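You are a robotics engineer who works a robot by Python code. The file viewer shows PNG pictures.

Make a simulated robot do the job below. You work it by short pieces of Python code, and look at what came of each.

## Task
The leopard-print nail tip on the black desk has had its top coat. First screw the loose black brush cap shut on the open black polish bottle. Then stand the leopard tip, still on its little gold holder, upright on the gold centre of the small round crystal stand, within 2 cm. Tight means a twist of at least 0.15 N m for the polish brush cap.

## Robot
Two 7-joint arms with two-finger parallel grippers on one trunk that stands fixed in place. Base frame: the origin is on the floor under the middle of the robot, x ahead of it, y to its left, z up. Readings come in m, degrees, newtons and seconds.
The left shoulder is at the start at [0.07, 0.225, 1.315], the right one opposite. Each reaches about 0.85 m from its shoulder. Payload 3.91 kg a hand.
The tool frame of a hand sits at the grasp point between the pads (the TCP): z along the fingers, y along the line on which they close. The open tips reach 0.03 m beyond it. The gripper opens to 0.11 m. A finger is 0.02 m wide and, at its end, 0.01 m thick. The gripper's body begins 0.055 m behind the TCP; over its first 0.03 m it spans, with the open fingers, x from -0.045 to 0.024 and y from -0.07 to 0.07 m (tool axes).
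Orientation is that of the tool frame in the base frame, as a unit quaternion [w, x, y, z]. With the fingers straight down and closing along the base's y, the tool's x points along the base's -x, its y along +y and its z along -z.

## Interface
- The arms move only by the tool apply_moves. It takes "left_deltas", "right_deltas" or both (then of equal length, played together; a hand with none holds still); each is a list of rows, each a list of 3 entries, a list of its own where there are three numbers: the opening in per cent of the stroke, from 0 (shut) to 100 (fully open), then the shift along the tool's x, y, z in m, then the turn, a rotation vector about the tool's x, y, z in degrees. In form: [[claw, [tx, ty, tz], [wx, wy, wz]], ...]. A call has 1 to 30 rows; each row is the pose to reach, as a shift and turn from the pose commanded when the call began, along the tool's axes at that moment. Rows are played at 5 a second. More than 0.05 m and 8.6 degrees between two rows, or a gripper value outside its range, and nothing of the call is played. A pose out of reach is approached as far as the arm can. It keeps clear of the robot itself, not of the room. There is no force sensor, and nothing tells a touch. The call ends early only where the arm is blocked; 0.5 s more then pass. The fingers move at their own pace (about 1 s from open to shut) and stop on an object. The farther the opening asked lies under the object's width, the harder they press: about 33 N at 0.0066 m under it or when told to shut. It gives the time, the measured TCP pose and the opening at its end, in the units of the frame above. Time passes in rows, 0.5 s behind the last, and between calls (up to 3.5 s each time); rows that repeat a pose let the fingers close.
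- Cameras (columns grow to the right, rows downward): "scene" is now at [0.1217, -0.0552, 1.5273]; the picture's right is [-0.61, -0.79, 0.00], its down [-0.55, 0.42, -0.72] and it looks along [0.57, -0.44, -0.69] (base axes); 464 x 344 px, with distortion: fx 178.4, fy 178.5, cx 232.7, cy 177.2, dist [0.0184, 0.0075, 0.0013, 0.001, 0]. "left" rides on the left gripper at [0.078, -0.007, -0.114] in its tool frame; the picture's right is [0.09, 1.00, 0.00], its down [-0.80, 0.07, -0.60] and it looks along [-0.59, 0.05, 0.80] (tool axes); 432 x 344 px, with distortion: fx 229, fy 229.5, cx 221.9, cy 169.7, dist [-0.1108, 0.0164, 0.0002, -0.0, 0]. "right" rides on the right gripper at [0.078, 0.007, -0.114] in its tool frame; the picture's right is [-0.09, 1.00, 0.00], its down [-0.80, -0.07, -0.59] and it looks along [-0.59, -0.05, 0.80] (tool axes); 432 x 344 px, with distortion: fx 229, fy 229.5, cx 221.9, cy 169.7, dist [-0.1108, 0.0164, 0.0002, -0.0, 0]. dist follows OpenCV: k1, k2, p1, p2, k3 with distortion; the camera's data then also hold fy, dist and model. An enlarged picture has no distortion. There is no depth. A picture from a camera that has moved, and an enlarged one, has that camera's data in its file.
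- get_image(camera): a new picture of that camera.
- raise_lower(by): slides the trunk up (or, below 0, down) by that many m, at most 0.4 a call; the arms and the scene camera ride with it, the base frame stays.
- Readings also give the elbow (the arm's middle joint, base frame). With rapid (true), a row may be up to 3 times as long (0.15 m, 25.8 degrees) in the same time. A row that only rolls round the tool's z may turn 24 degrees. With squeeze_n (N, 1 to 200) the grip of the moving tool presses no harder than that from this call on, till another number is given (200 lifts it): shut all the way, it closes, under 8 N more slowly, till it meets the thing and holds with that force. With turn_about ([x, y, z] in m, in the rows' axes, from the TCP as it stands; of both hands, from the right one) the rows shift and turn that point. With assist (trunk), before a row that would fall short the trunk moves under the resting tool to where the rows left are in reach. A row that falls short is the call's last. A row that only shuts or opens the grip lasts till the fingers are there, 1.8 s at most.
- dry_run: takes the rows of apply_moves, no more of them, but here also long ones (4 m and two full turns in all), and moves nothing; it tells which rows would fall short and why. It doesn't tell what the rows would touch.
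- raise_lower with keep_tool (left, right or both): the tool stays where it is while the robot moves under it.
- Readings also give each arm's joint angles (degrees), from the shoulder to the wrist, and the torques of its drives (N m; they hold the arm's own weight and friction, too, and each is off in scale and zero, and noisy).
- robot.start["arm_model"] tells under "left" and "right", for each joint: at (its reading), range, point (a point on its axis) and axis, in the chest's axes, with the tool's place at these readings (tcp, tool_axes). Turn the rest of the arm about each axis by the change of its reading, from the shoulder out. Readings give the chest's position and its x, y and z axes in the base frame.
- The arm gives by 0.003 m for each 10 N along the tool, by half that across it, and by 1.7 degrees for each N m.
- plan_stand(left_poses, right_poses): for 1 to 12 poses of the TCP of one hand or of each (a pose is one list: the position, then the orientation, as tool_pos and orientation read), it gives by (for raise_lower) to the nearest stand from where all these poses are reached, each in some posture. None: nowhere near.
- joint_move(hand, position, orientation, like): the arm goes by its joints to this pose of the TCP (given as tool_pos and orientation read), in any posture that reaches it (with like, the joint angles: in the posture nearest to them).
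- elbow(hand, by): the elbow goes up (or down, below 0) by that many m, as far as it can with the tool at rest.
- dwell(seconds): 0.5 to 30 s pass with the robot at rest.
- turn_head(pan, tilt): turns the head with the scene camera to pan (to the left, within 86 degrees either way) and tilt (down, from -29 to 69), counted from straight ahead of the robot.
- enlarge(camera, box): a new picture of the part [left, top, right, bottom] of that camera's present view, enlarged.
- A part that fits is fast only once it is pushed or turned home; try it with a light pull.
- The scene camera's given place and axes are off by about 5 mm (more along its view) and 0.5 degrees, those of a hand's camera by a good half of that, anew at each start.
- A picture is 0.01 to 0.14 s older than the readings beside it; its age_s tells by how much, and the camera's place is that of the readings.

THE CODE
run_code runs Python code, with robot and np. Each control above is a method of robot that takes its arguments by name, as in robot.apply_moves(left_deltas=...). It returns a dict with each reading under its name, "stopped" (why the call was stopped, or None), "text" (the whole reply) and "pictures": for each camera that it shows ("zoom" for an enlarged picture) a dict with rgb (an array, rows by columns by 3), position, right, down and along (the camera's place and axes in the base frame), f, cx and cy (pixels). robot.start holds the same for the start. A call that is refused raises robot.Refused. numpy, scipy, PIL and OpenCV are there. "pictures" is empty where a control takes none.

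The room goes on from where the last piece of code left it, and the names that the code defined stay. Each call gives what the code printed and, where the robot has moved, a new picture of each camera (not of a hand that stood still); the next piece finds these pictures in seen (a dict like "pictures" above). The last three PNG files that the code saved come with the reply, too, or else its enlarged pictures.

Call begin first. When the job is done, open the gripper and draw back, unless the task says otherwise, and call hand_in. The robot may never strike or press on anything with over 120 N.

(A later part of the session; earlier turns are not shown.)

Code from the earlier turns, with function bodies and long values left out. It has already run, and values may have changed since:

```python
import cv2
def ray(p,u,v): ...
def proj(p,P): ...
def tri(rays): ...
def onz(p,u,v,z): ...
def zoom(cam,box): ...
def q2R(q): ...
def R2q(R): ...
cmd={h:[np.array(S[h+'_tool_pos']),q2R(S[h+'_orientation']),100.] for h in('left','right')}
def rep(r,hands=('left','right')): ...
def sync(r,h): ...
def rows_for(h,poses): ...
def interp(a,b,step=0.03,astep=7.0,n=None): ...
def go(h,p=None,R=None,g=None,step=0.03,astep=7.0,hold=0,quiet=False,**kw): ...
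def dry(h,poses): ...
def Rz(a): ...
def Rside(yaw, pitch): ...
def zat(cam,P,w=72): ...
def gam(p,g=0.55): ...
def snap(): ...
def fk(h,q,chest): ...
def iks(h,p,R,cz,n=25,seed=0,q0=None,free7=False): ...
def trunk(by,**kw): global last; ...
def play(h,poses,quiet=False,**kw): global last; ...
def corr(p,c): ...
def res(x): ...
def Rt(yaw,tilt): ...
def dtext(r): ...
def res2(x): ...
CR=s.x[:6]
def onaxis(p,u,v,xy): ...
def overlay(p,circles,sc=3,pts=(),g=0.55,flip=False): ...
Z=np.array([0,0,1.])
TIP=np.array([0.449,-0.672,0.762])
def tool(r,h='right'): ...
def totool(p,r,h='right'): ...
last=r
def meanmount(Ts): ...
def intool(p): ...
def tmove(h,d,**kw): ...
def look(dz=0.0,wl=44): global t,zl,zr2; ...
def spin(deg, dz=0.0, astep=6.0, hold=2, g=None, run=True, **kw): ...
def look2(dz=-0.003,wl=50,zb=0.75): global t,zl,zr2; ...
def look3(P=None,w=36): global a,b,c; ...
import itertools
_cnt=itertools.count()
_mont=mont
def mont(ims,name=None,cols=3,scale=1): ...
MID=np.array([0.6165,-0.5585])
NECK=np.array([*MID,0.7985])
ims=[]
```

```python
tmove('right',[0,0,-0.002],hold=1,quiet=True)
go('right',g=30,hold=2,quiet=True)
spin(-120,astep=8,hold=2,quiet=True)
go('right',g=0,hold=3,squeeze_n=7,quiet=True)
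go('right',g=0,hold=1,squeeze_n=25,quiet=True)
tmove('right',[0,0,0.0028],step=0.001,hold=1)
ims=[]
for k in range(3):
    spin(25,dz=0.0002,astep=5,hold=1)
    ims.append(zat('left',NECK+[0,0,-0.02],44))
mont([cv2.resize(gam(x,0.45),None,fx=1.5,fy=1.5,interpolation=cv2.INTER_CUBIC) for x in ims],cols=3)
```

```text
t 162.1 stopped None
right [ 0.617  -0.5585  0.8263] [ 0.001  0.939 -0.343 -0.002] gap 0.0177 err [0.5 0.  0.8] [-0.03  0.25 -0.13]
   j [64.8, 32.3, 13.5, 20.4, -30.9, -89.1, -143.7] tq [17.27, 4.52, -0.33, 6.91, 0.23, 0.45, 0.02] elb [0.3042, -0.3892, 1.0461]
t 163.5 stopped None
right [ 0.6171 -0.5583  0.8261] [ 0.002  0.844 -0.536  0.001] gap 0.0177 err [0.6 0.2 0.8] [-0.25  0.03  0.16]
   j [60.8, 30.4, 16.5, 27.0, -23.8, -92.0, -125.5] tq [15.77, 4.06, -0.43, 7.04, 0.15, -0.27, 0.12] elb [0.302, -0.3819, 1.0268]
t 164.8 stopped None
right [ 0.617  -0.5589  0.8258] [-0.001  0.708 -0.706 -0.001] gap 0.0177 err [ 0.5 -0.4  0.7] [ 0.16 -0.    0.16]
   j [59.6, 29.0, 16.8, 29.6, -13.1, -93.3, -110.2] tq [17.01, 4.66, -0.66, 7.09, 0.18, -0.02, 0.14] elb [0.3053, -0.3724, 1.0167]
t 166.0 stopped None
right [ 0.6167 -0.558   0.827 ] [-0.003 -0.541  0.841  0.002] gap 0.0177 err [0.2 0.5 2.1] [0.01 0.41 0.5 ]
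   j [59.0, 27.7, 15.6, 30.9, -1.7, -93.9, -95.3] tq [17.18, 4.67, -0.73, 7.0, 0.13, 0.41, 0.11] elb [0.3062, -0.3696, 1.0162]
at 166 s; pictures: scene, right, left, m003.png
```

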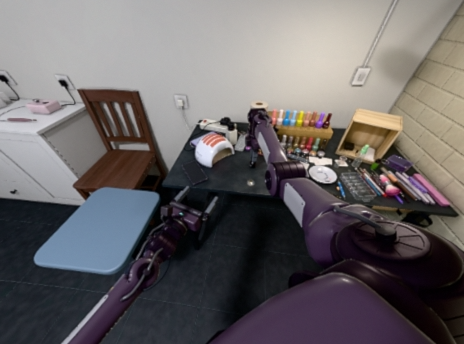

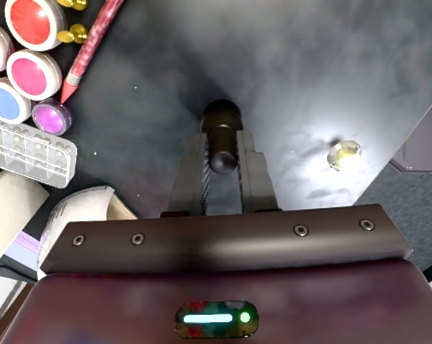

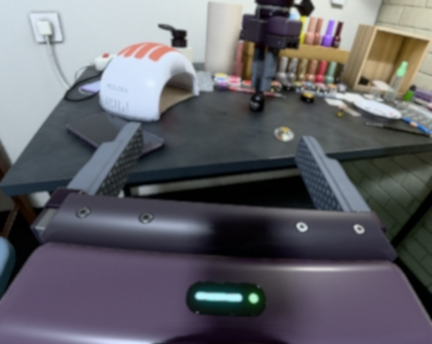

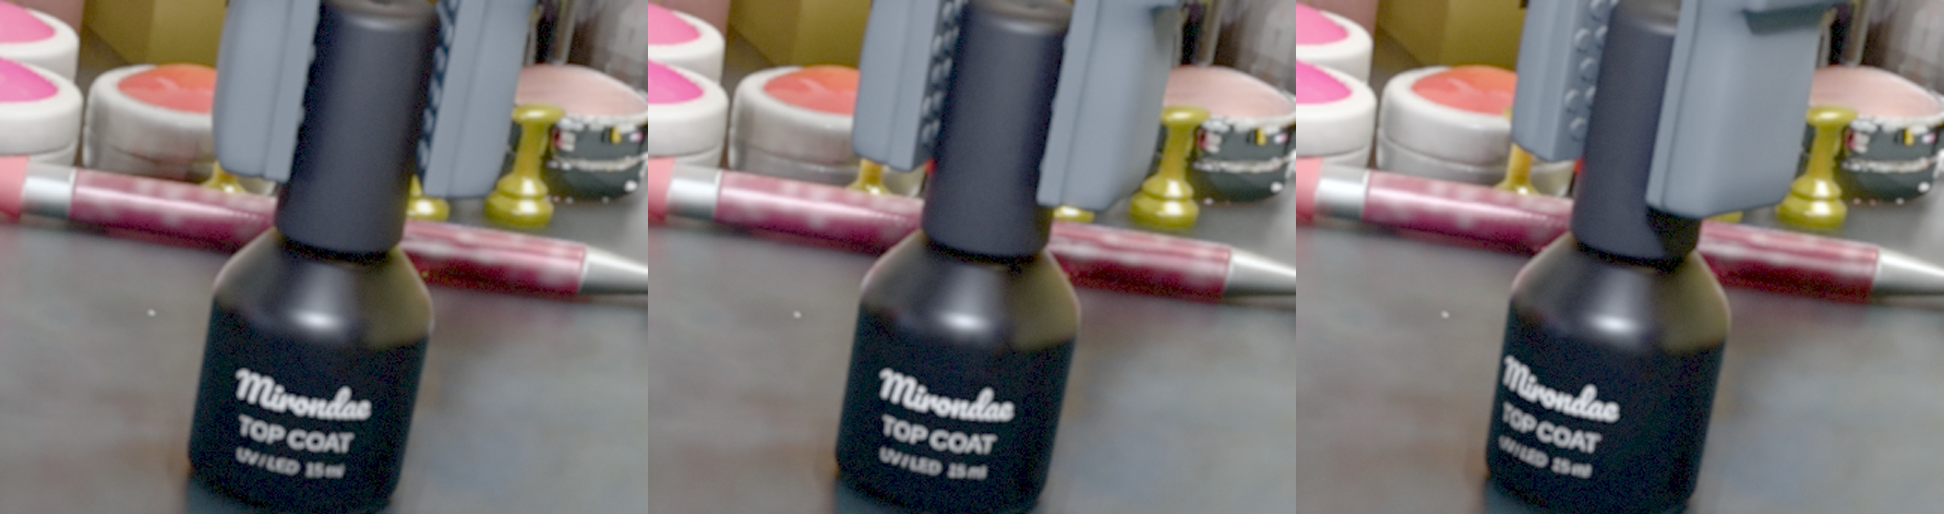

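```python
go('right',g=0,hold=1,squeeze_n=200,quiet=True)
go('right',[*MID,0.85],step=0.004,hold=0)
trunk(0.04)
go('right',[0.585,-0.50,0.885],Rt(80,0),step=0.01,astep=4)
trunk(0.14,keep_tool='right')
MEET=np.array([0.54,-0.15,0.855]); RL=Rside(-40,0)
cz=last['chest position'][2]
print(iks('left',MEET-RL.apply([0,0,0.008]),RL,cz,q0=np.array(last['left_joint angles'])))
print(iks('right',MEET+[0,0,0.063],Rt(130,0),cz,q0=np.array(last['right_joint angles'])))
go('left',MEET-RL.apply([0,0,0.09]),RL,g=70,step=0.02,hold=1)
```

```text
t 169.0 stopped None
right [ 0.617  -0.5583  0.8493] [-0.001 -0.536  0.844 -0.001] gap 0.0179 err [ 0.5  0.2 -0.7] [-0.16  0.04 -0.16]
   j [59.1, 27.8, 15.7, 34.5, -1.9, -97.2, -94.6] tq [19.17, 5.9, -0.77, 9.16, 0.04, 0.09, 0.08] elb [0.3047, -0.3697, 1.0149]
t 170.1 stopped None
left [ 0.5196 -0.2017  0.8899] [ 0.365  0.607 -0.364  0.605] gap 0.1099 err [-0.4 -1.7 -0.1] [ 0.01  0.18 -0.05]
   j [36.6, 14.0, -72.7, 83.0, 4.9, 3.7, -140.7] tq [11.83, -1.89, 7.02, 9.04, 1.26, 0.73, 0.03] elb [0.2533, 0.2799, 0.9403]
right [ 0.6165 -0.5583  0.8901] [-0.001 -0.536  0.844 -0.001] gap 0.0179 err [0.  0.2 0.1] [-0.16  0.04 -0.16]
   j [58.7, 27.6, 15.4, 35.1, 0.4, -97.4, -96.6] tq [20.02, 6.15, -0.98, 8.54, 0.03, 0.02, 0.08] elb [0.3075, -0.368, 1.0549]
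chest [0.005, -0.0032, 1.1739]
t 172.6 stopped None
right [ 0.5865 -0.4995  0.8852] [-0.002 -0.642  0.766  0.002] gap 0.0179 err [1.5 0.5 0.2] [ 0.03  0.32 -0.07]
   j [43.3, 19.6, 21.9, 61.6, -5.8, -108.3, -103.5] tq [18.05, 6.81, -0.89, 8.46, 0.17, 0.11, 0.1] elb [0.2775, -0.3348, 0.9847]
t 175.4 stopped None
left [ 0.5211 -0.2002  1.0301] [ 0.364  0.608 -0.363  0.605] gap 0.1099 err [ 1.1 -0.2  0.1] [0.06 0.25 0.13]
   j [36.5, 14.1, -72.6, 83.2, 4.8, 3.7, -140.7] tq [12.12, -2.97, 6.93, 8.61, 1.36, 0.94, -0.02] elb [0.2532, 0.2789, 1.0793]
right [ 0.5879 -0.5     0.8834] [-0.002 -0.642  0.767  0.001] gap 0.0179 err [ 2.9  0.  -1.6] [-0.06  0.25 -0.14]
   j [40.0, 19.5, 21.3, 44.1, -4.6, -87.7, -103.9] tq [17.19, 6.25, -0.61, 8.99, 0.11, -0.05, 0.04] elb [0.2629, -0.3323, 1.1105]
chest [0.0058, -0.0027, 1.3131]
[(np.float64(22.779900413686605), array([  23.1233,   -0.2201,  -74.1159,   48.0678,   31.8033,   18.226 , -143.0723]), array([0.1938, 0.2045, 1.0397]))]
[(np.float64(10.450210387601757), array([  20.6964,   -0.7584,  -14.5403,   83.4315,   18.499 , -104.5498, -134.0607]), array([ 0.195 , -0.2163,  1.0406]))]
t 178.0 stopped None
left [ 0.4703 -0.0925  0.8557] [ 0.244  0.664 -0.244  0.663] gap 0.077 err [-0.756  -0.3509  0.7   ] [ 0.03  0.08 -0.38]
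   j [14.1, 14.7, -73.9, 69.9, 33.0, 16.2, -149.0] tq [7.09, -1.76, 3.9, 8.92, 1.09, 0.92, 0.01] elb [0.1465, 0.2821, 1.0298]
at 178 s; pictures: scene, right, left
```

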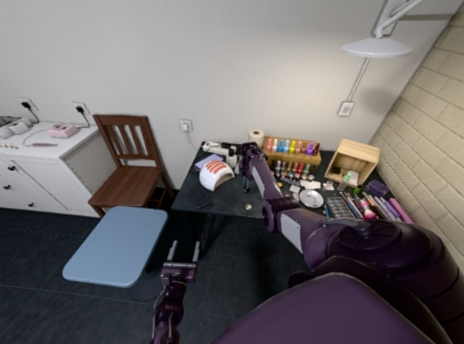

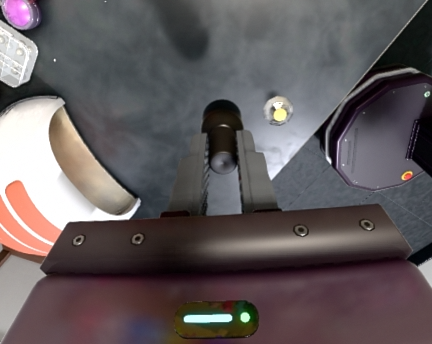

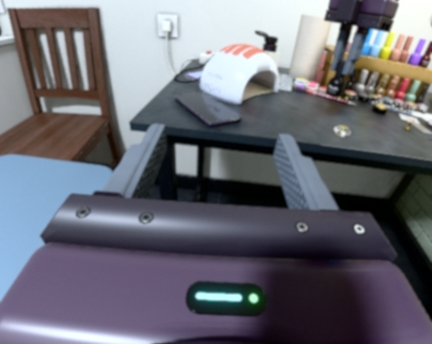

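```python
p,R,g=cmd['right']
w1=(np.array([0.57,-0.28,0.918]),Rt(125,0),0); w2=(MEET+[0,0,0.063],Rt(140,0),0)
print(dtext(robot.dry_run(right_deltas=rows_for('right',[w1,w2]))))
go('right',w1[0],w1[1],step=0.018,astep=5)
go('right',w2[0],w2[1],step=0.015,astep=5,hold=2)
robot.turn_head(pan=-15,tilt=52)
look3(MEET+[0,0,0.01],110)
```

```text
['every row is in reach']
t 181.2 stopped None
right [ 0.571  -0.2794  0.9168] [-0.002  0.886 -0.463  0.   ] gap 0.0179 err [ 1.   0.6 -1.2] [ 0.2  -0.11 -0.18]
   j [26.0, 0.4, 12.9, 76.6, -23.2, -102.8, -114.0] tq [15.63, 1.06, -1.3, 8.81, 0.01, -0.04, 0.03] elb [0.2189, -0.2287, 1.0551]
t 184.1 stopped None
right [ 0.54   -0.1495  0.9164] [ 0.     0.939 -0.343 -0.002] gap 0.0179 err [ 0.   0.5 -1.6] [ 0.08  0.22 -0.13]
   j [20.1, -7.3, 0.6, 83.5, -27.5, -105.3, -111.3] tq [13.99, -2.1, -1.73, 8.36, 0.05, 0.1, 0.08] elb [0.1905, -0.1883, 1.041]
at 185 s; pictures: scene, right, left, m004.png
```

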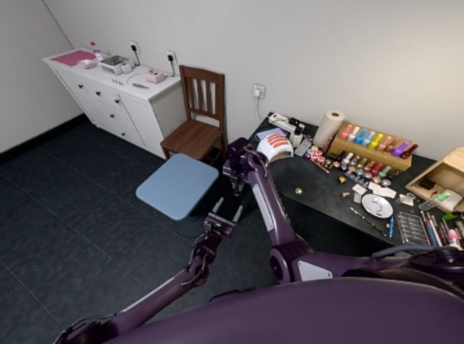

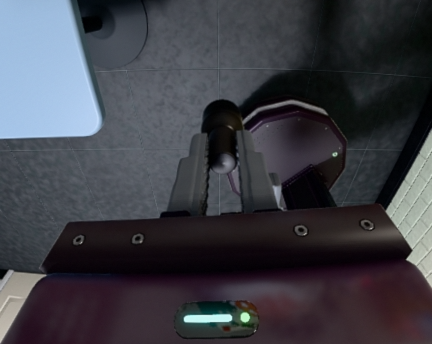

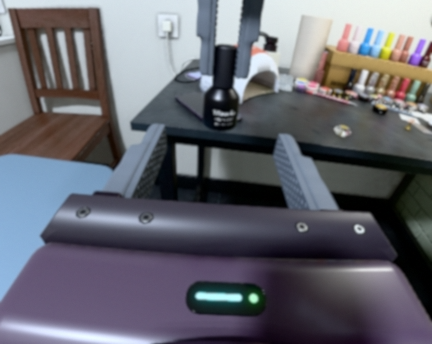

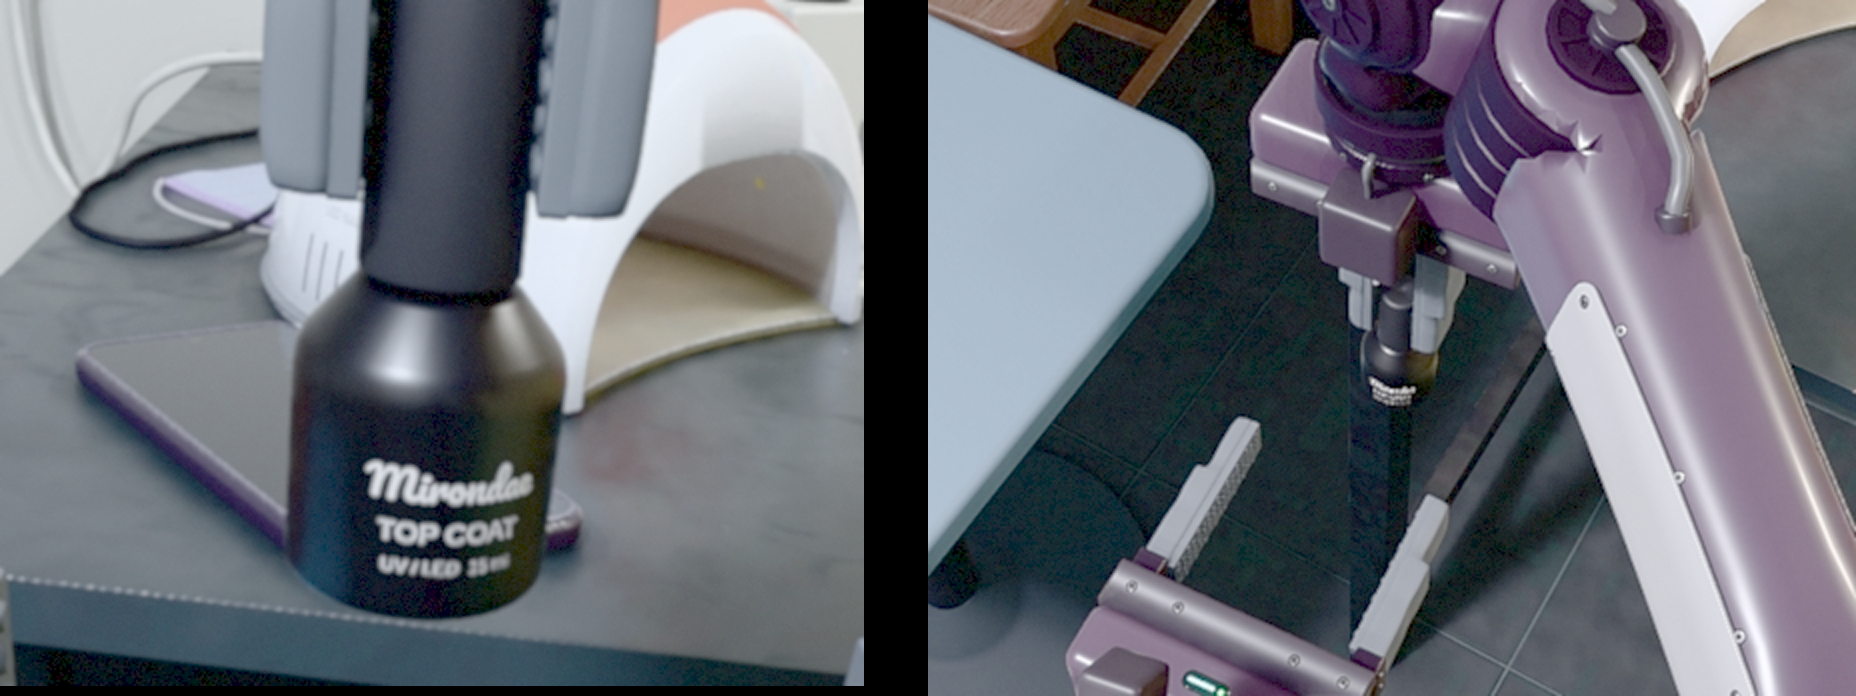

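```python
go('left',MEET-RL.apply([0,0,0.008])+[0,0,-0.001],RL,g=50,step=0.008,hold=3)
a=zoom('left',[150,90,294,205]); b=zat('scene',MEET+[0,0,0.01],50); c=zoom('right',[160,65,280,160])
mont([cv2.resize(gam(x,0.5),None,fx=1.5,fy=1.5,interpolation=cv2.INTER_CUBIC) for x in (a,b,c)],cols=3)
```

```text
t 188.2 stopped None
left [ 0.5335 -0.1473  0.8558] [ 0.241  0.665 -0.241  0.664] gap 0.055 err [-0.3716 -2.4423  1.8   ] [0.03 0.08 0.13]
   j [21.5, -0.1, -70.9, 50.0, 29.4, 18.8, -146.8] tq [8.8, -3.89, 3.0, 8.8, 1.08, 0.85, -0.03] elb [0.1838, 0.2069, 1.0335]
at 188 s; pictures: scene, left
```

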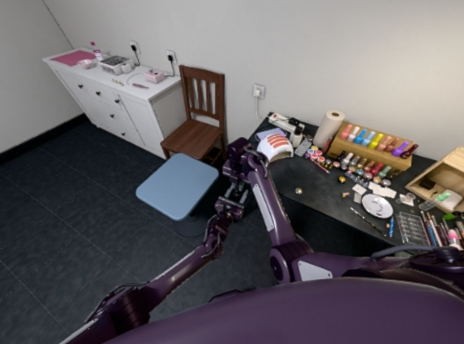

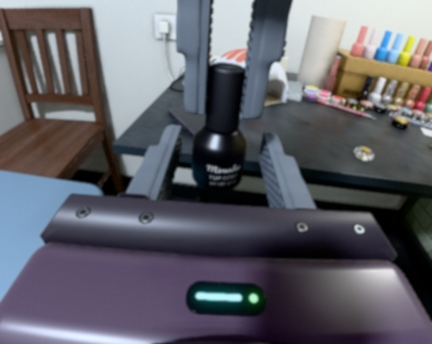

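```python
import os,glob
print(sorted(glob.glob('m0*.png')))
mont([cv2.resize(gam(x,0.5),None,fx=1.3,fy=1.3,interpolation=cv2.INTER_CUBIC) for x in (a,b,c)],cols=3)
```

```text
['m000.png', 'm001.png', 'm002.png', 'm003.png', 'm004.png', 'm005.png']
at 188 s; pictures: m006.png
```

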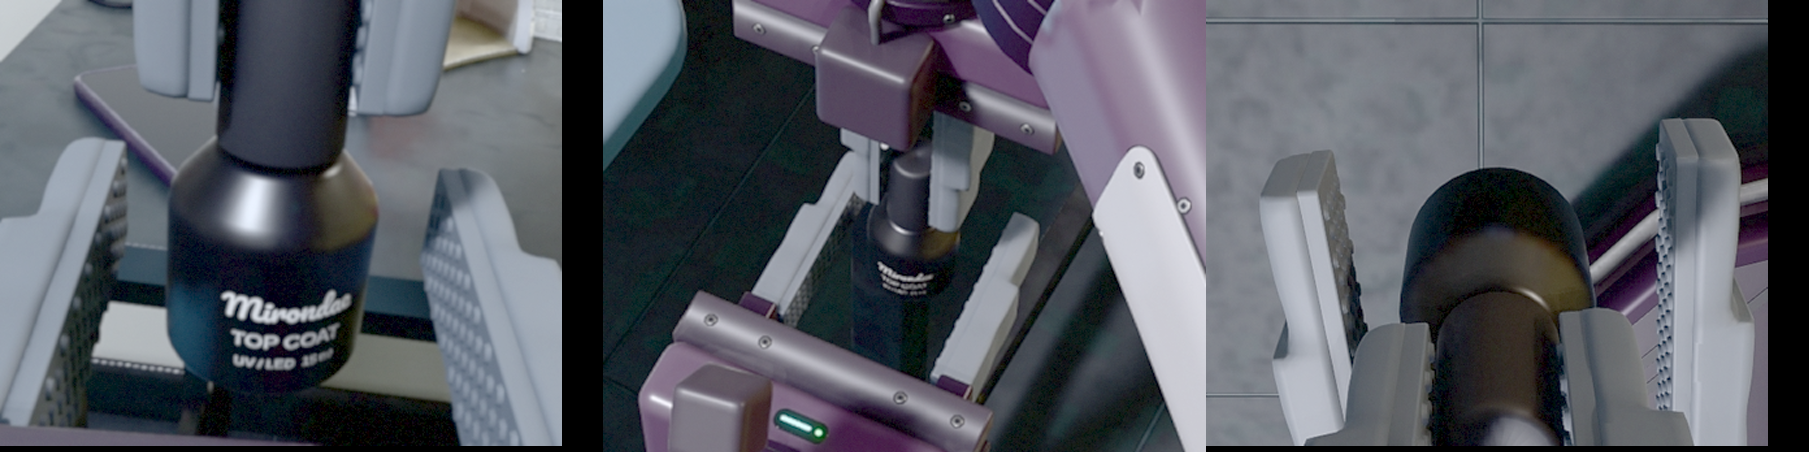

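```python
go('left',g=0,hold=3,squeeze_n=7)
go('left',g=0,hold=2,squeeze_n=200)
def tqs(n=6):
    global last
    L=[];Rr=[]
    for k in range(n):
        r=robot.dwell(seconds=0.5); L.append(r['left_joint torques']);Rr.append(r['right_joint torques'])
    last=r
    return np.mean(L,0),np.mean(Rr,0),np.std(Rr,0)[6]
base=tqs(); print(base); rep(last)
a=zoom('left',[150,60,294,175]); mont([cv2.resize(gam(a,0.5),None,fx=2,fy=2,interpolation=cv2.INTER_CUBIC)],cols=1)
```

```text
t 191.2 stopped None
left [ 0.5333 -0.1454  0.8543] [ 0.239  0.667 -0.241  0.663] gap 0.0324 err [-0.5716 -0.5423  0.3   ] [0.26 0.25 0.31]
   j [21.4, 0.1, -70.9, 50.2, 29.5, 18.5, -146.8] tq [8.02, -6.18, 2.3, 9.02, 0.56, 1.2, -0.06] elb [0.1838, 0.2069, 1.0335]
t 192.1 stopped None
left [ 0.5333 -0.1455  0.8545] [ 0.241  0.665 -0.241  0.664] gap 0.032 err [-0.5716 -0.6423  0.5   ] [0.03 0.08 0.13]
   j [21.5, 0.1, -71.0, 50.2, 29.4, 18.8, -146.7] tq [8.46, -5.99, 1.99, 9.38, 0.6, 1.36, -0.06] elb [0.1864, 0.2084, 1.0407]
(array([ 8.5233, -6.4467,  2.155 ,  9.475 ,  0.5833,  1.3   , -0.075 ]), array([14.915 , -3.7233, -2.19  ,  8.5333,  0.1033,  0.6983,  0.08  ]), np.float64(0.008164965809277256))
t 195.2 stopped None
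left [ 0.5334 -0.1454  0.8545] [ 0.241  0.666 -0.242  0.664] gap 0.032 err [-0.4716 -0.5423  0.5   ] [0.13 0.12 0.08]
   j [21.5, 0.1, -71.0, 50.2, 29.4, 18.8, -146.7] tq [8.51, -6.43, 2.21, 9.57, 0.62, 1.32, -0.08] elb [0.1864, 0.2084, 1.0407]
right [ 0.54   -0.1487  0.9176] [ 0.002  0.939 -0.343 -0.002] gap 0.0179 err [ 0.   1.3 -0.4] [-0.14  0.29 -0.13]
   j [20.1, -7.2, 0.5, 83.6, -27.5, -105.6, -111.3] tq [14.88, -3.57, -2.26, 8.55, 0.09, 0.71, 0.08] elb [0.1881, -0.191, 1.0408]
at 195 s; pictures: scene, left, m007.png
```

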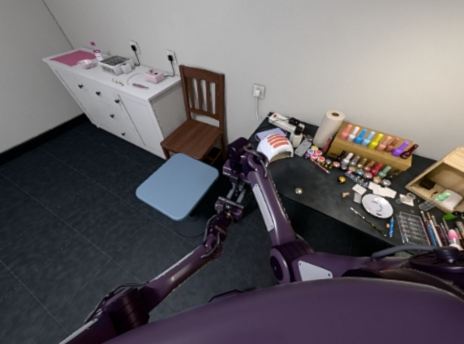

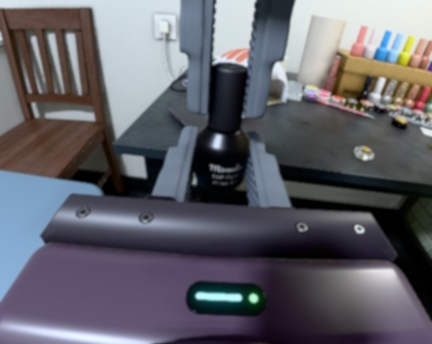

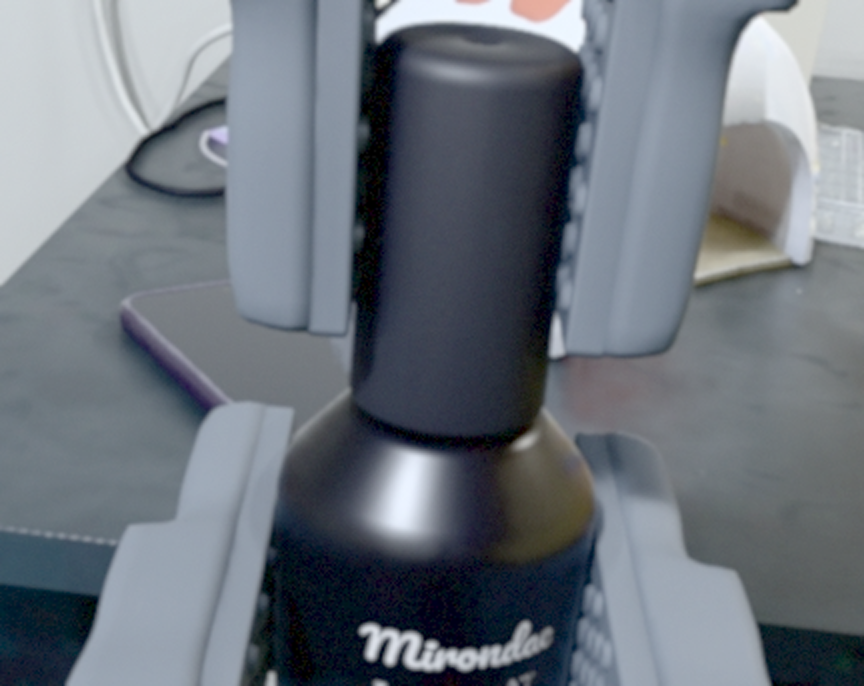

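```python
tot=0
for k in range(8):
    r=spin(4,dz=0.00004,astep=2,hold=1,quiet=True); tot+=4
    L,Rr,sd=tqs(2)
    err=(q2R(last['right_orientation'])*cmd['right'][1].inv()).as_rotvec(degrees=True)[2]
    print(tot,'j7',round(r['right_joint torques'][6],2),round(Rr[6],3),'yaw lag',round(err,2),'gap',last['right_finger_gap'],'L',L.round(2))
    if Rr[6]-0.08>0.27: break
a=zoom('left',[150,60,294,175]); mont([cv2.resize(gam(a,0.5),None,fx=2,fy=2,interpolation=cv2.INTER_CUBIC)],cols=1)
```

```text
4 j7 0.17 0.13 yaw lag 0.46 gap 0.0179 L [ 8.12 -6.47  2.1   9.43  0.59  1.34 -0.1 ]
8 j7 0.22 0.17 yaw lag 0.25 gap 0.0179 L [ 8.18 -6.13  2.58  8.94  0.62  0.98 -0.06]
12 j7 0.28 0.21 yaw lag 0.3 gap 0.0179 L [ 8.03 -5.99  2.64  8.93  0.73  1.1  -0.02]
16 j7 0.25 0.22 yaw lag 0.87 gap 0.0179 L [ 8.57 -5.82  2.67  8.7   0.9   0.94 -0.11]
20 j7 0.35 0.3 yaw lag 0.77 gap 0.0178 L [ 8.63 -6.16  2.8   9.14  0.79  1.04 -0.01]
24 j7 0.37 0.335 yaw lag 0.56 gap 0.0178 L [ 8.18 -6.09  2.37  9.15  0.76  1.07 -0.09]
28 j7 0.37 0.325 yaw lag 0.59 gap 0.0178 L [ 8.2  -5.96  2.42  9.16  0.7   0.96 -0.1 ]
32 j7 0.31 0.36 yaw lag 0.55 gap 0.0178 L [ 8.48 -5.48  2.7   9.24  0.97  1.03 -0.11]
at 210 s; pictures: scene, right, left, m008.png
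```

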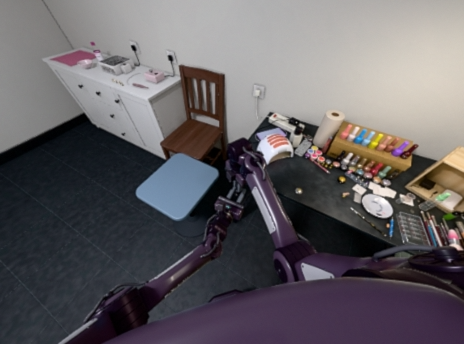

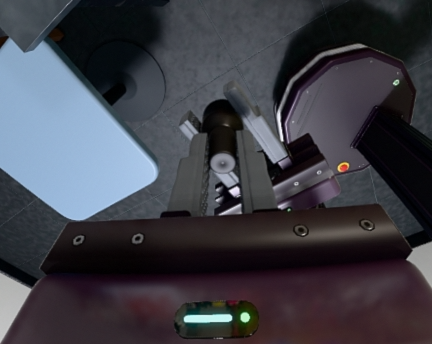

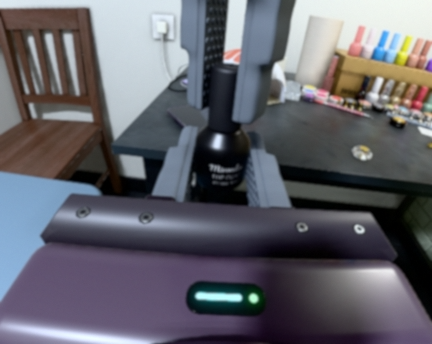

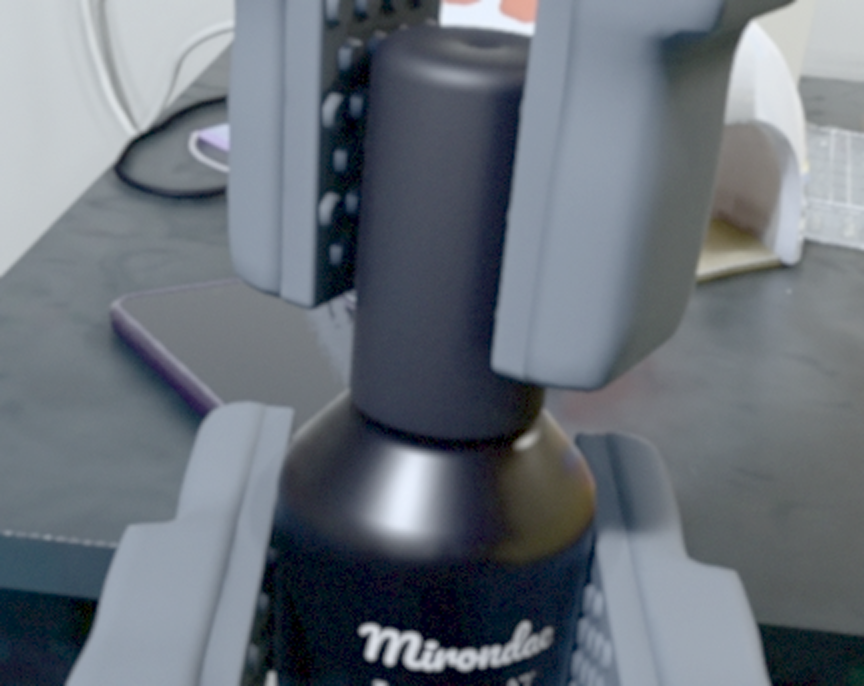

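```python
held=tqs(8); print('loaded',held[1][6],held[2])
go('left',g=55,hold=3)
free=tqs(8); print('free',free[1][6],free[2],'twist',held[1][6]-free[1][6])
go('left',MEET-RL.apply([0,0,0.10]),None,step=0.01,hold=1)
a=zoom('left',[175,40,275,135]); mont([cv2.resize(gam(a,0.5),None,fx=2,fy=2,interpolation=cv2.INTER_CUBIC)],cols=1)
```

```text
loaded 0.315 0.013228756555322964
t 215.2 stopped None
left [ 0.534  -0.1459  0.855 ] [ 0.241  0.667 -0.241  0.662] gap 0.0608 err [ 0.1284 -1.0423  1.    ] [0.14 0.38 0.13]
   j [21.5, 0.0, -70.9, 50.1, 29.4, 18.7, -146.7] tq [9.23, -4.7, 3.38, 8.5, 1.13, 0.87, -0.01] elb [0.1859, 0.2053, 1.0357]
free 0.06875 0.009270248108869578 twist 0.24625
t 221.8 stopped None
left [ 0.4623 -0.087   0.8557] [ 0.241  0.667 -0.241  0.663] gap 0.0608 err [-1.0956 -1.2788  0.7   ] [0.11 0.3  0.16]
   j [13.4, 15.8, -74.6, 71.5, 34.4, 15.6, -149.1] tq [6.54, -1.53, 3.84, 8.46, 1.05, 0.96, -0.03] elb [0.1438, 0.289, 1.0302]
at 222 s; pictures: scene, left, m009.png
```

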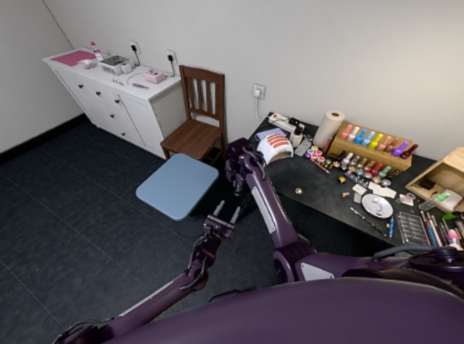

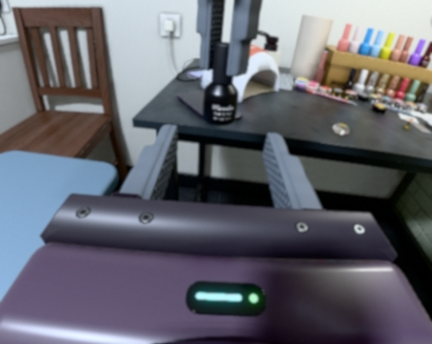

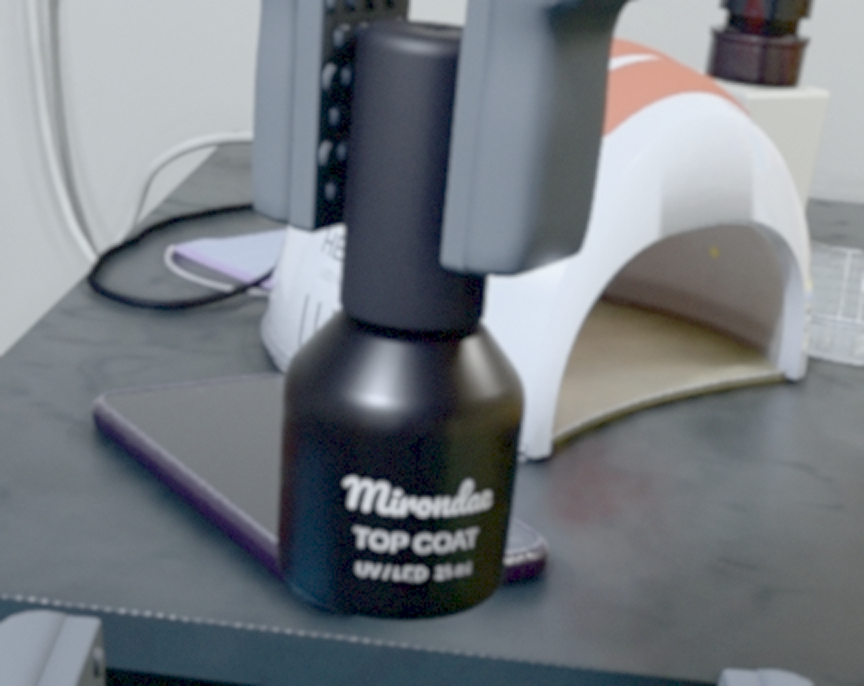

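```python
go('right',[0.57,-0.28,0.918],Rt(100,0),step=0.018,astep=5)
go('right',[0.585,-0.50,0.885],Rt(81,0),step=0.018,astep=4)
go('left',[0.50,-0.15,1.0],Rside(-62,0),g=100,step=0.03)
robot.turn_head(pan=-38,tilt=46)
trunk(-0.14,keep_tool='right')
go('left',[0.52,-0.20,0.85],Rside(-62,0),step=0.03)
go('right',[*MID,0.86],step=0.008,hold=1)
go('right',[*MID,0.833],step=0.005,hold=2)
look3(NECK+[0,0,-0.02],52)
```

```text
t 223.7 stopped None
right [ 0.5715 -0.2808  0.9176] [-0.001  0.766 -0.642  0.   ] gap 0.0178 err [ 1.5 -0.8 -0.4] [ 0.09 -0.07  0.07]
   j [25.3, 1.1, 10.6, 77.4, -15.8, -102.7, -94.6] tq [15.26, 1.8, -1.39, 9.02, 0.04, 0.07, 0.03] elb [0.2181, -0.2382, 1.0515]
t 227.3 stopped None
right [ 0.5859 -0.499   0.8842] [ 0.   -0.65  0.76  0.  ] gap 0.0178 err [ 0.9  1.  -0.8] [ 0.   -0.    0.08]
   j [40.0, 19.7, 21.5, 43.9, -6.5, -87.5, -103.6] tq [16.96, 6.53, -0.78, 8.62, 0.11, 0.08, 0.1] elb [0.2636, -0.3329, 1.1105]
t 229.0 stopped None
left [ 0.4998 -0.1521  1.0004] [ 0.362  0.607 -0.364  0.607] gap 0.1096 err [-0.2 -2.1  0.4] [ 0.14 -0.08  0.24]
   j [32.6, 22.4, -74.0, 88.4, 7.7, 7.4, -141.6] tq [9.82, -0.41, 6.58, 8.76, 1.34, 0.94, -0.03] elb [0.2289, 0.3202, 1.0759]
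t 232.8 stopped None
left [ 0.4989 -0.1518  0.8615] [ 0.362  0.606 -0.364  0.608] gap 0.1096 err [-1.1 -1.8  1.5] [ 0.06 -0.22  0.24]
   j [32.9, 22.3, -74.4, 87.8, 8.1, 7.9, -141.3] tq [10.0, -1.52, 6.89, 8.33, 1.36, 0.87, -0.03] elb [0.2251, 0.3173, 0.9407]
right [ 0.5854 -0.4996  0.8852] [ 0.   -0.65  0.76  0.  ] gap 0.0178 err [0.4 0.4 0.2] [ 0.   -0.    0.08]
   j [43.4, 19.4, 23.4, 61.5, -9.5, -108.2, -102.1] tq [17.05, 5.96, -0.97, 8.22, 0.14, 0.11, 0.02] elb [0.2754, -0.3295, 0.9863]
chest [0.0042, -0.0021, 1.1766]
t 233.8 stopped None
left [ 0.5195 -0.2018  0.8503] [ 0.362  0.607 -0.363  0.608] gap 0.1096 err [-0.5 -1.8  0.3] [ 0.03 -0.11  0.35]
   j [35.2, 11.8, -75.1, 75.8, 8.2, 9.3, -141.7] tq [11.25, -2.92, 6.63, 8.39, 1.22, 0.7, -0.04] elb [0.2453, 0.2668, 0.9367]
t 236.8 stopped None
right [ 0.6166 -0.5583  0.8604] [ 0.   -0.65  0.76  0.  ] gap 0.0178 err [0.1 0.2 0.4] [ 0.   -0.    0.08]
   j [58.4, 28.4, 16.8, 30.2, -9.5, -92.5, -104.3] tq [19.75, 5.67, -0.65, 8.53, 0.08, -0.01, 0.06] elb [0.3012, -0.3708, 1.0564]
t 238.6 stopped None
right [ 0.6174 -0.5581  0.8313] [ 0.   -0.65  0.76  0.  ] gap 0.0178 err [ 0.9  0.4 -1.7] [ 0.   -0.    0.08]
   j [59.6, 28.6, 15.4, 24.5, -6.8, -87.8, -106.6] tq [18.96, 5.12, -0.53, 8.57, 0.08, 0.12, 0.09] elb [0.3062, -0.3755, 1.0578]
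at 239 s; pictures: scene, right, left, m010.png
```

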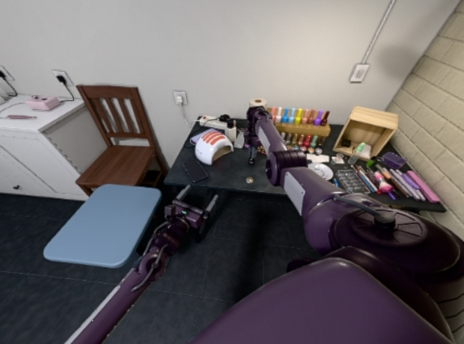

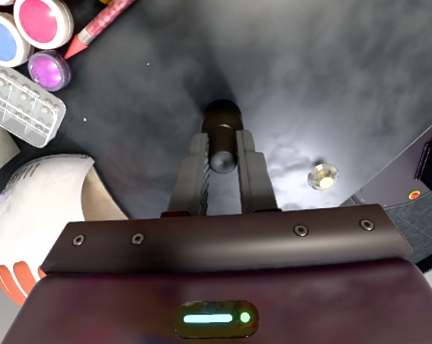

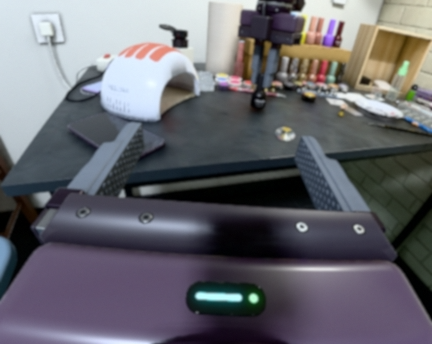

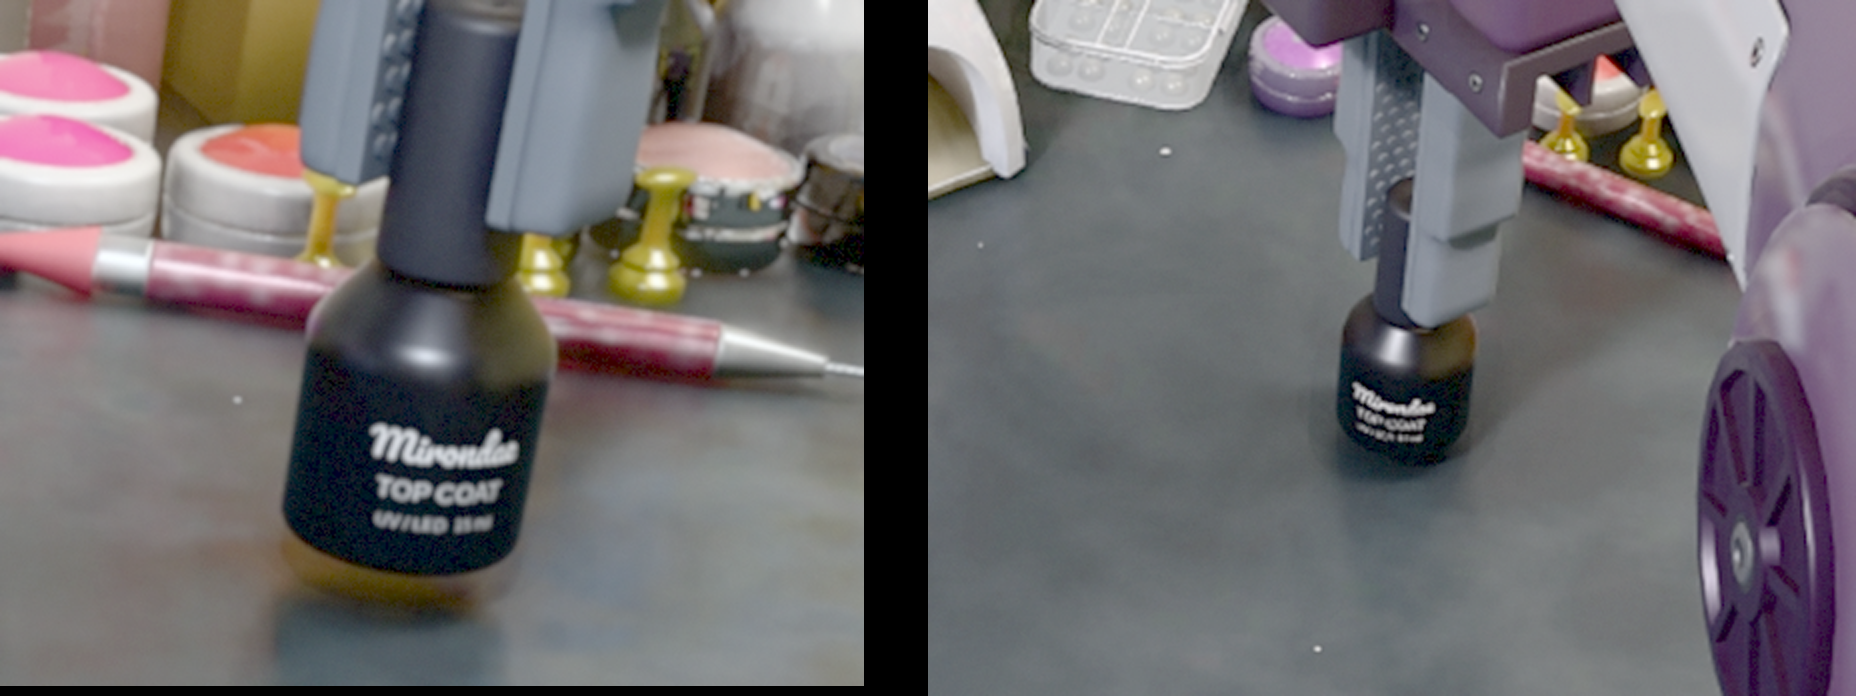

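```python
for k in range(7):
    r=tmove('right',[0,0,0.0013],hold=1,quiet=True)
    tq=r['right_joint torques']; print(round(cmd['right'][0][2],4),r['right_tool_pos'],tq)
    if tq[3]<7.7 and tq[0]<18.6: break
go('right',g=40,hold=3,quiet=True)
go('right',[*MID,0.885],step=0.01,hold=1)
look3(NECK+[0,0,-0.015],56)
```

```text
0.8317 [0.6182, -0.5594, 0.8307] [18.88, 5.68, -0.36, 8.91, 0.06, -0.04, 0.08]
0.8304 [0.6185, -0.558, 0.8295] [19.02, 5.01, -0.35, 8.98, 0.05, 0.11, 0.1]
0.8291 [0.618, -0.5601, 0.8287] [19.05, 5.5, -0.61, 8.9, 0.09, 0.01, 0.08]
0.8278 [0.6178, -0.559, 0.8265] [19.79, 5.23, -0.82, 8.83, 0.18, 0.08, 0.11]
0.8265 [0.6178, -0.559, 0.826] [18.47, 4.87, -0.44, 8.78, 0.05, 0.04, 0.1]
0.8252 [0.6183, -0.5588, 0.8266] [17.6, 5.12, -0.44, 7.93, 0.1, -0.09, 0.09]
0.8239 [0.6183, -0.5587, 0.8266] [15.97, 4.33, -0.81, 6.5, 0.15, 0.13, 0.04]
t 245.9 stopped None
right [ 0.617  -0.5594  0.8848] [ 0.   -0.65  0.76  0.  ] gap 0.0437 err [ 0.5 -0.9 -0.2] [ 0.   -0.    0.08]
   j [58.9, 28.3, 17.2, 34.1, -9.2, -96.9, -104.8] tq [18.6, 5.11, -0.53, 8.53, 0.0, -0.03, 0.12] elb [0.3047, -0.3733, 1.0561]
at 246 s; pictures: scene, right, m011.png
```

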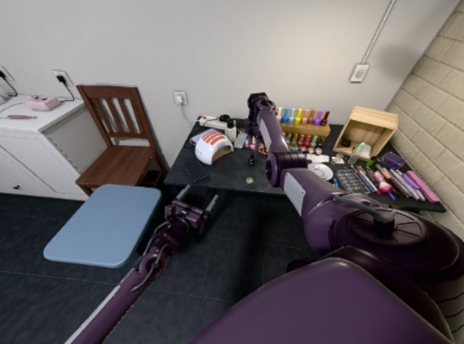

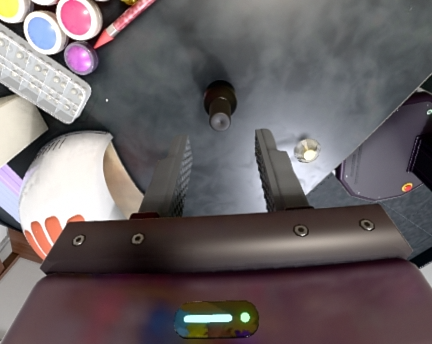

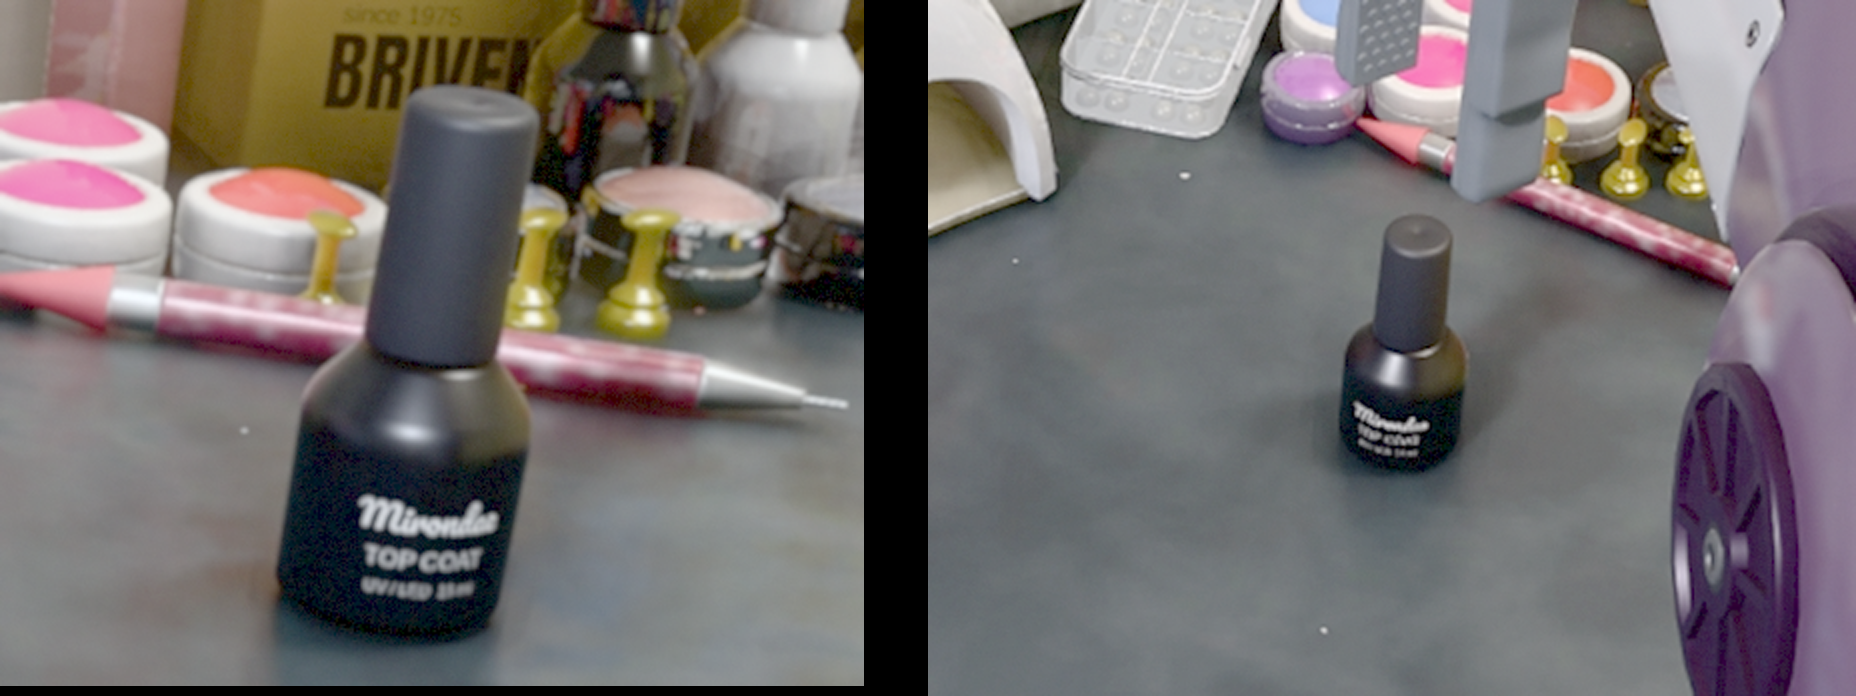

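```python
go('right',[0.55,-0.60,0.89],Rt(50,0),step=0.015,astep=6,quiet=True)
trunk(0.05,keep_tool='both')
tv=[]
def tsnap(w=60):
    z=zat('right',TIP,w); tv.append((z,last)); return z
go('right',[0.449,-0.672,0.875],Rt(30,0),step=0.02,astep=6,hold=3); tsnap()
go('right',[0.42,-0.672,0.835],Rt(0,40),step=0.015,astep=6,hold=3); tsnap()
go('right',[0.449,-0.64,0.835],Rt(-75,40),step=0.015,astep=6,hold=3); tsnap()
mont([cv2.resize(gam(x[0],0.7),None,fx=1.5,fy=1.5,interpolation=cv2.INTER_CUBIC) for x in tv],cols=3)
```

```text
t 249.7 stopped None
left [ 0.5189 -0.2014  0.8505] [ 0.363  0.606 -0.364  0.607] gap 0.1096 err [-1.1 -1.4  0.5] [ 0.03 -0.11  0.13]
   j [33.2, 8.2, -76.3, 66.2, 10.2, 16.2, -142.8] tq [11.64, -3.07, 6.19, 8.62, 1.16, 0.81, 0.03] elb [0.2379, 0.2493, 0.9745]
right [ 0.5509 -0.6005  0.8899] [ 0.    -0.424  0.905  0.   ] gap 0.0437 err [ 0.9 -0.5 -0.1] [ 0.   -0.    0.21]
   j [44.5, 28.6, 25.4, 47.0, 3.6, -98.1, -91.4] tq [16.88, 8.34, -0.97, 8.84, 0.19, -0.06, 0.03] elb [0.2664, -0.3772, 1.0502]
chest [0.0052, -0.0038, 1.223]
t 251.7 stopped None
right [ 0.4522 -0.6721  0.8752] [ 0.    -0.26   0.966  0.001] gap 0.0437 err [ 3.2 -0.1  0.2] [0.11 0.03 0.13]
   j [32.9, 32.5, 37.8, 55.3, 9.0, -100.1, -87.2] tq [12.68, 11.79, -0.76, 8.24, 0.11, 0.01, 0.06] elb [0.2163, -0.3934, 1.025]
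t 254.4 stopped None
right [ 0.4203 -0.6731  0.8367] [ 0.342 -0.001  0.94  -0.001] gap 0.0437 err [ 0.3 -1.1  1.7] [-0.15  0.01  0.07]
   j [41.6, 13.3, 86.5, 73.4, 9.4, -86.7, -96.3] tq [10.74, 9.31, -6.59, 6.42, -0.53, -0.1, 0.11] elb [0.2629, -0.312, 1.0083]
t 257.7 stopped None
right [ 0.4496 -0.6398  0.8358] [ 0.27   0.572  0.747 -0.207] gap 0.0437 err [0.6 0.2 0.8] [0.23 0.08 0.11]
   j [54.5, -8.8, 81.0, 81.7, 43.0, -22.8, -62.0] tq [14.59, 4.05, -8.62, 5.31, -0.98, 0.23, 0.03] elb [0.3147, -0.1993, 1.0543]
at 258 s; pictures: scene, right, m012.png
```

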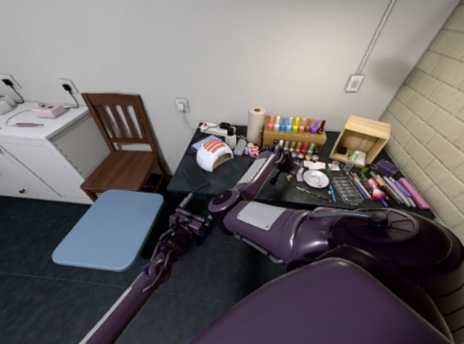

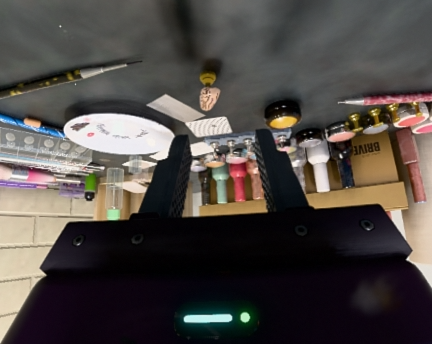

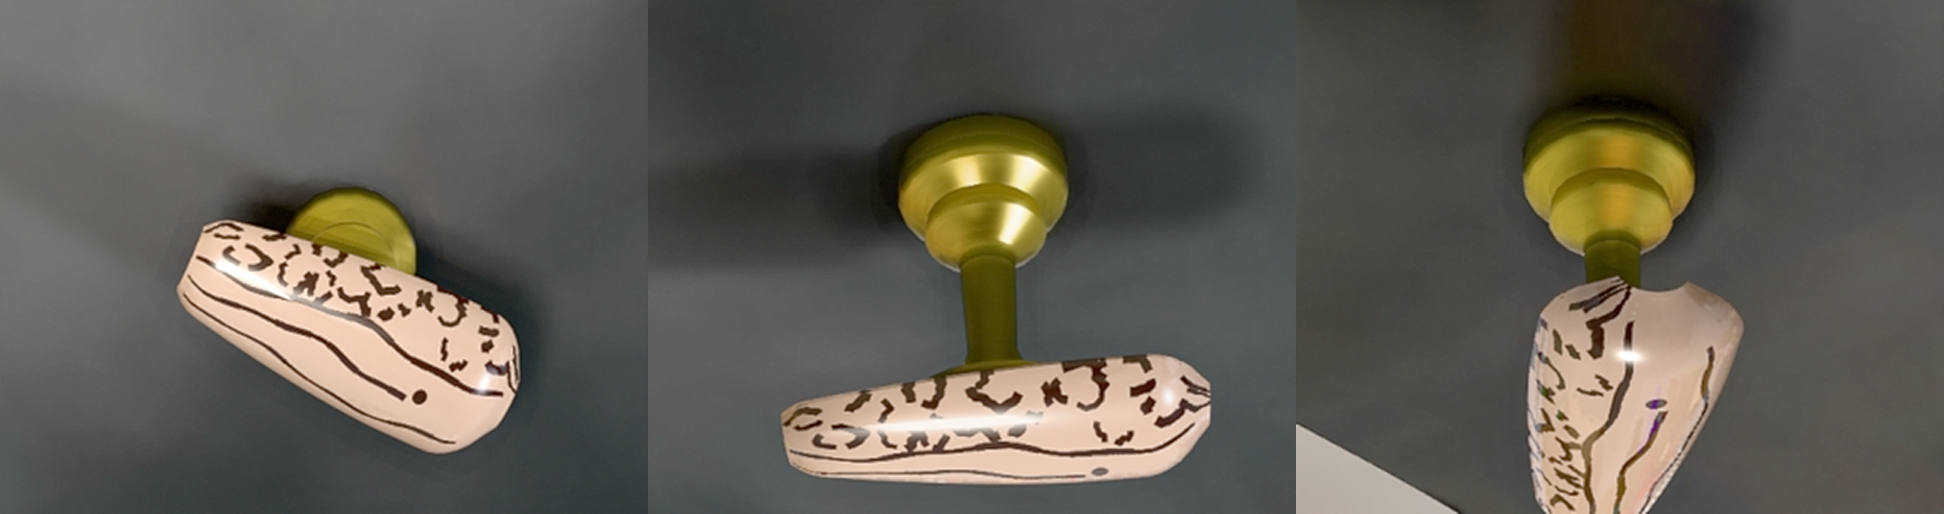

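```python
V=[corr(x[0],CR) for x in tv]
def px(k,u,v): return ((u-648*k+0.5)/1.5-0.5,(v+0.5)/1.5-0.5)
def T(*o): return tri([ray(V[k],*px(k,u,v)) for k,u,v in o])
print('dot',T((0,419,397),(1,1100,471),(2,1655,404)))
print('base ring',T((0,351,252),(1,984,190),(2,1608,178)))
print('stem foot',T((1,988,262),(2,1613,245)))
B=T((0,351,252),(1,984,190),(2,1608,178))[0]
for nm,u,v in[('stem top',994,365),('base bottom edge',984,115)]:
    print(nm,onaxis(V[1],*px(1,u,v),B+[-0.002 if nm=='stem top' else -0.006,0,0]))
print('near edge wide',T((0,478,297),(1,1150,354)),'near edge narrow',T((0,228,220),(1,800,400)))
print('cuticle end',T((0,519,385),(1,1211,398),(2,1628,285)))
Bz=np.array([B[0],B[1],0.75])
mont([overlay(p,[(Bz+0.0005*Z,0.006),(Bz+0.003*Z,0.006),(Bz+0.007*Z,0.0042),(Bz+0.02*Z,0.002)],1.5) for p in V],cols=3)
```

```text
dot (array([ 0.4495, -0.663 ,  0.7768]), [0.0003684528012509836, 0.0005770956797903731, 0.0006003816663587487])
base ring (array([ 0.4478, -0.6704,  0.7529]), [0.00029472931912263953, 0.0005431869675604178, 0.0003387566015417091])
stem foot (array([ 0.4482, -0.6707,  0.7588]), [0.0005627626018814176, 0.0005627626018813365])
stem top [ 0.4457 -0.6709  0.7699]
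base bottom edge [ 0.4418 -0.6704  0.7513]
near edge wide (array([ 0.4405, -0.6604,  0.7731]), [0.000909599304427045, 0.0009095993044268618]) near edge narrow (array([ 0.4436, -0.685 ,  0.7729]), [0.0004323701988914216, 0.0004323701988914631])
cuticle end (array([ 0.4462, -0.6543,  0.7733]), [0.0003141063164797142, 0.0007705310426985089, 0.0005562512601536249])
at 258 s; pictures: m013.png
```

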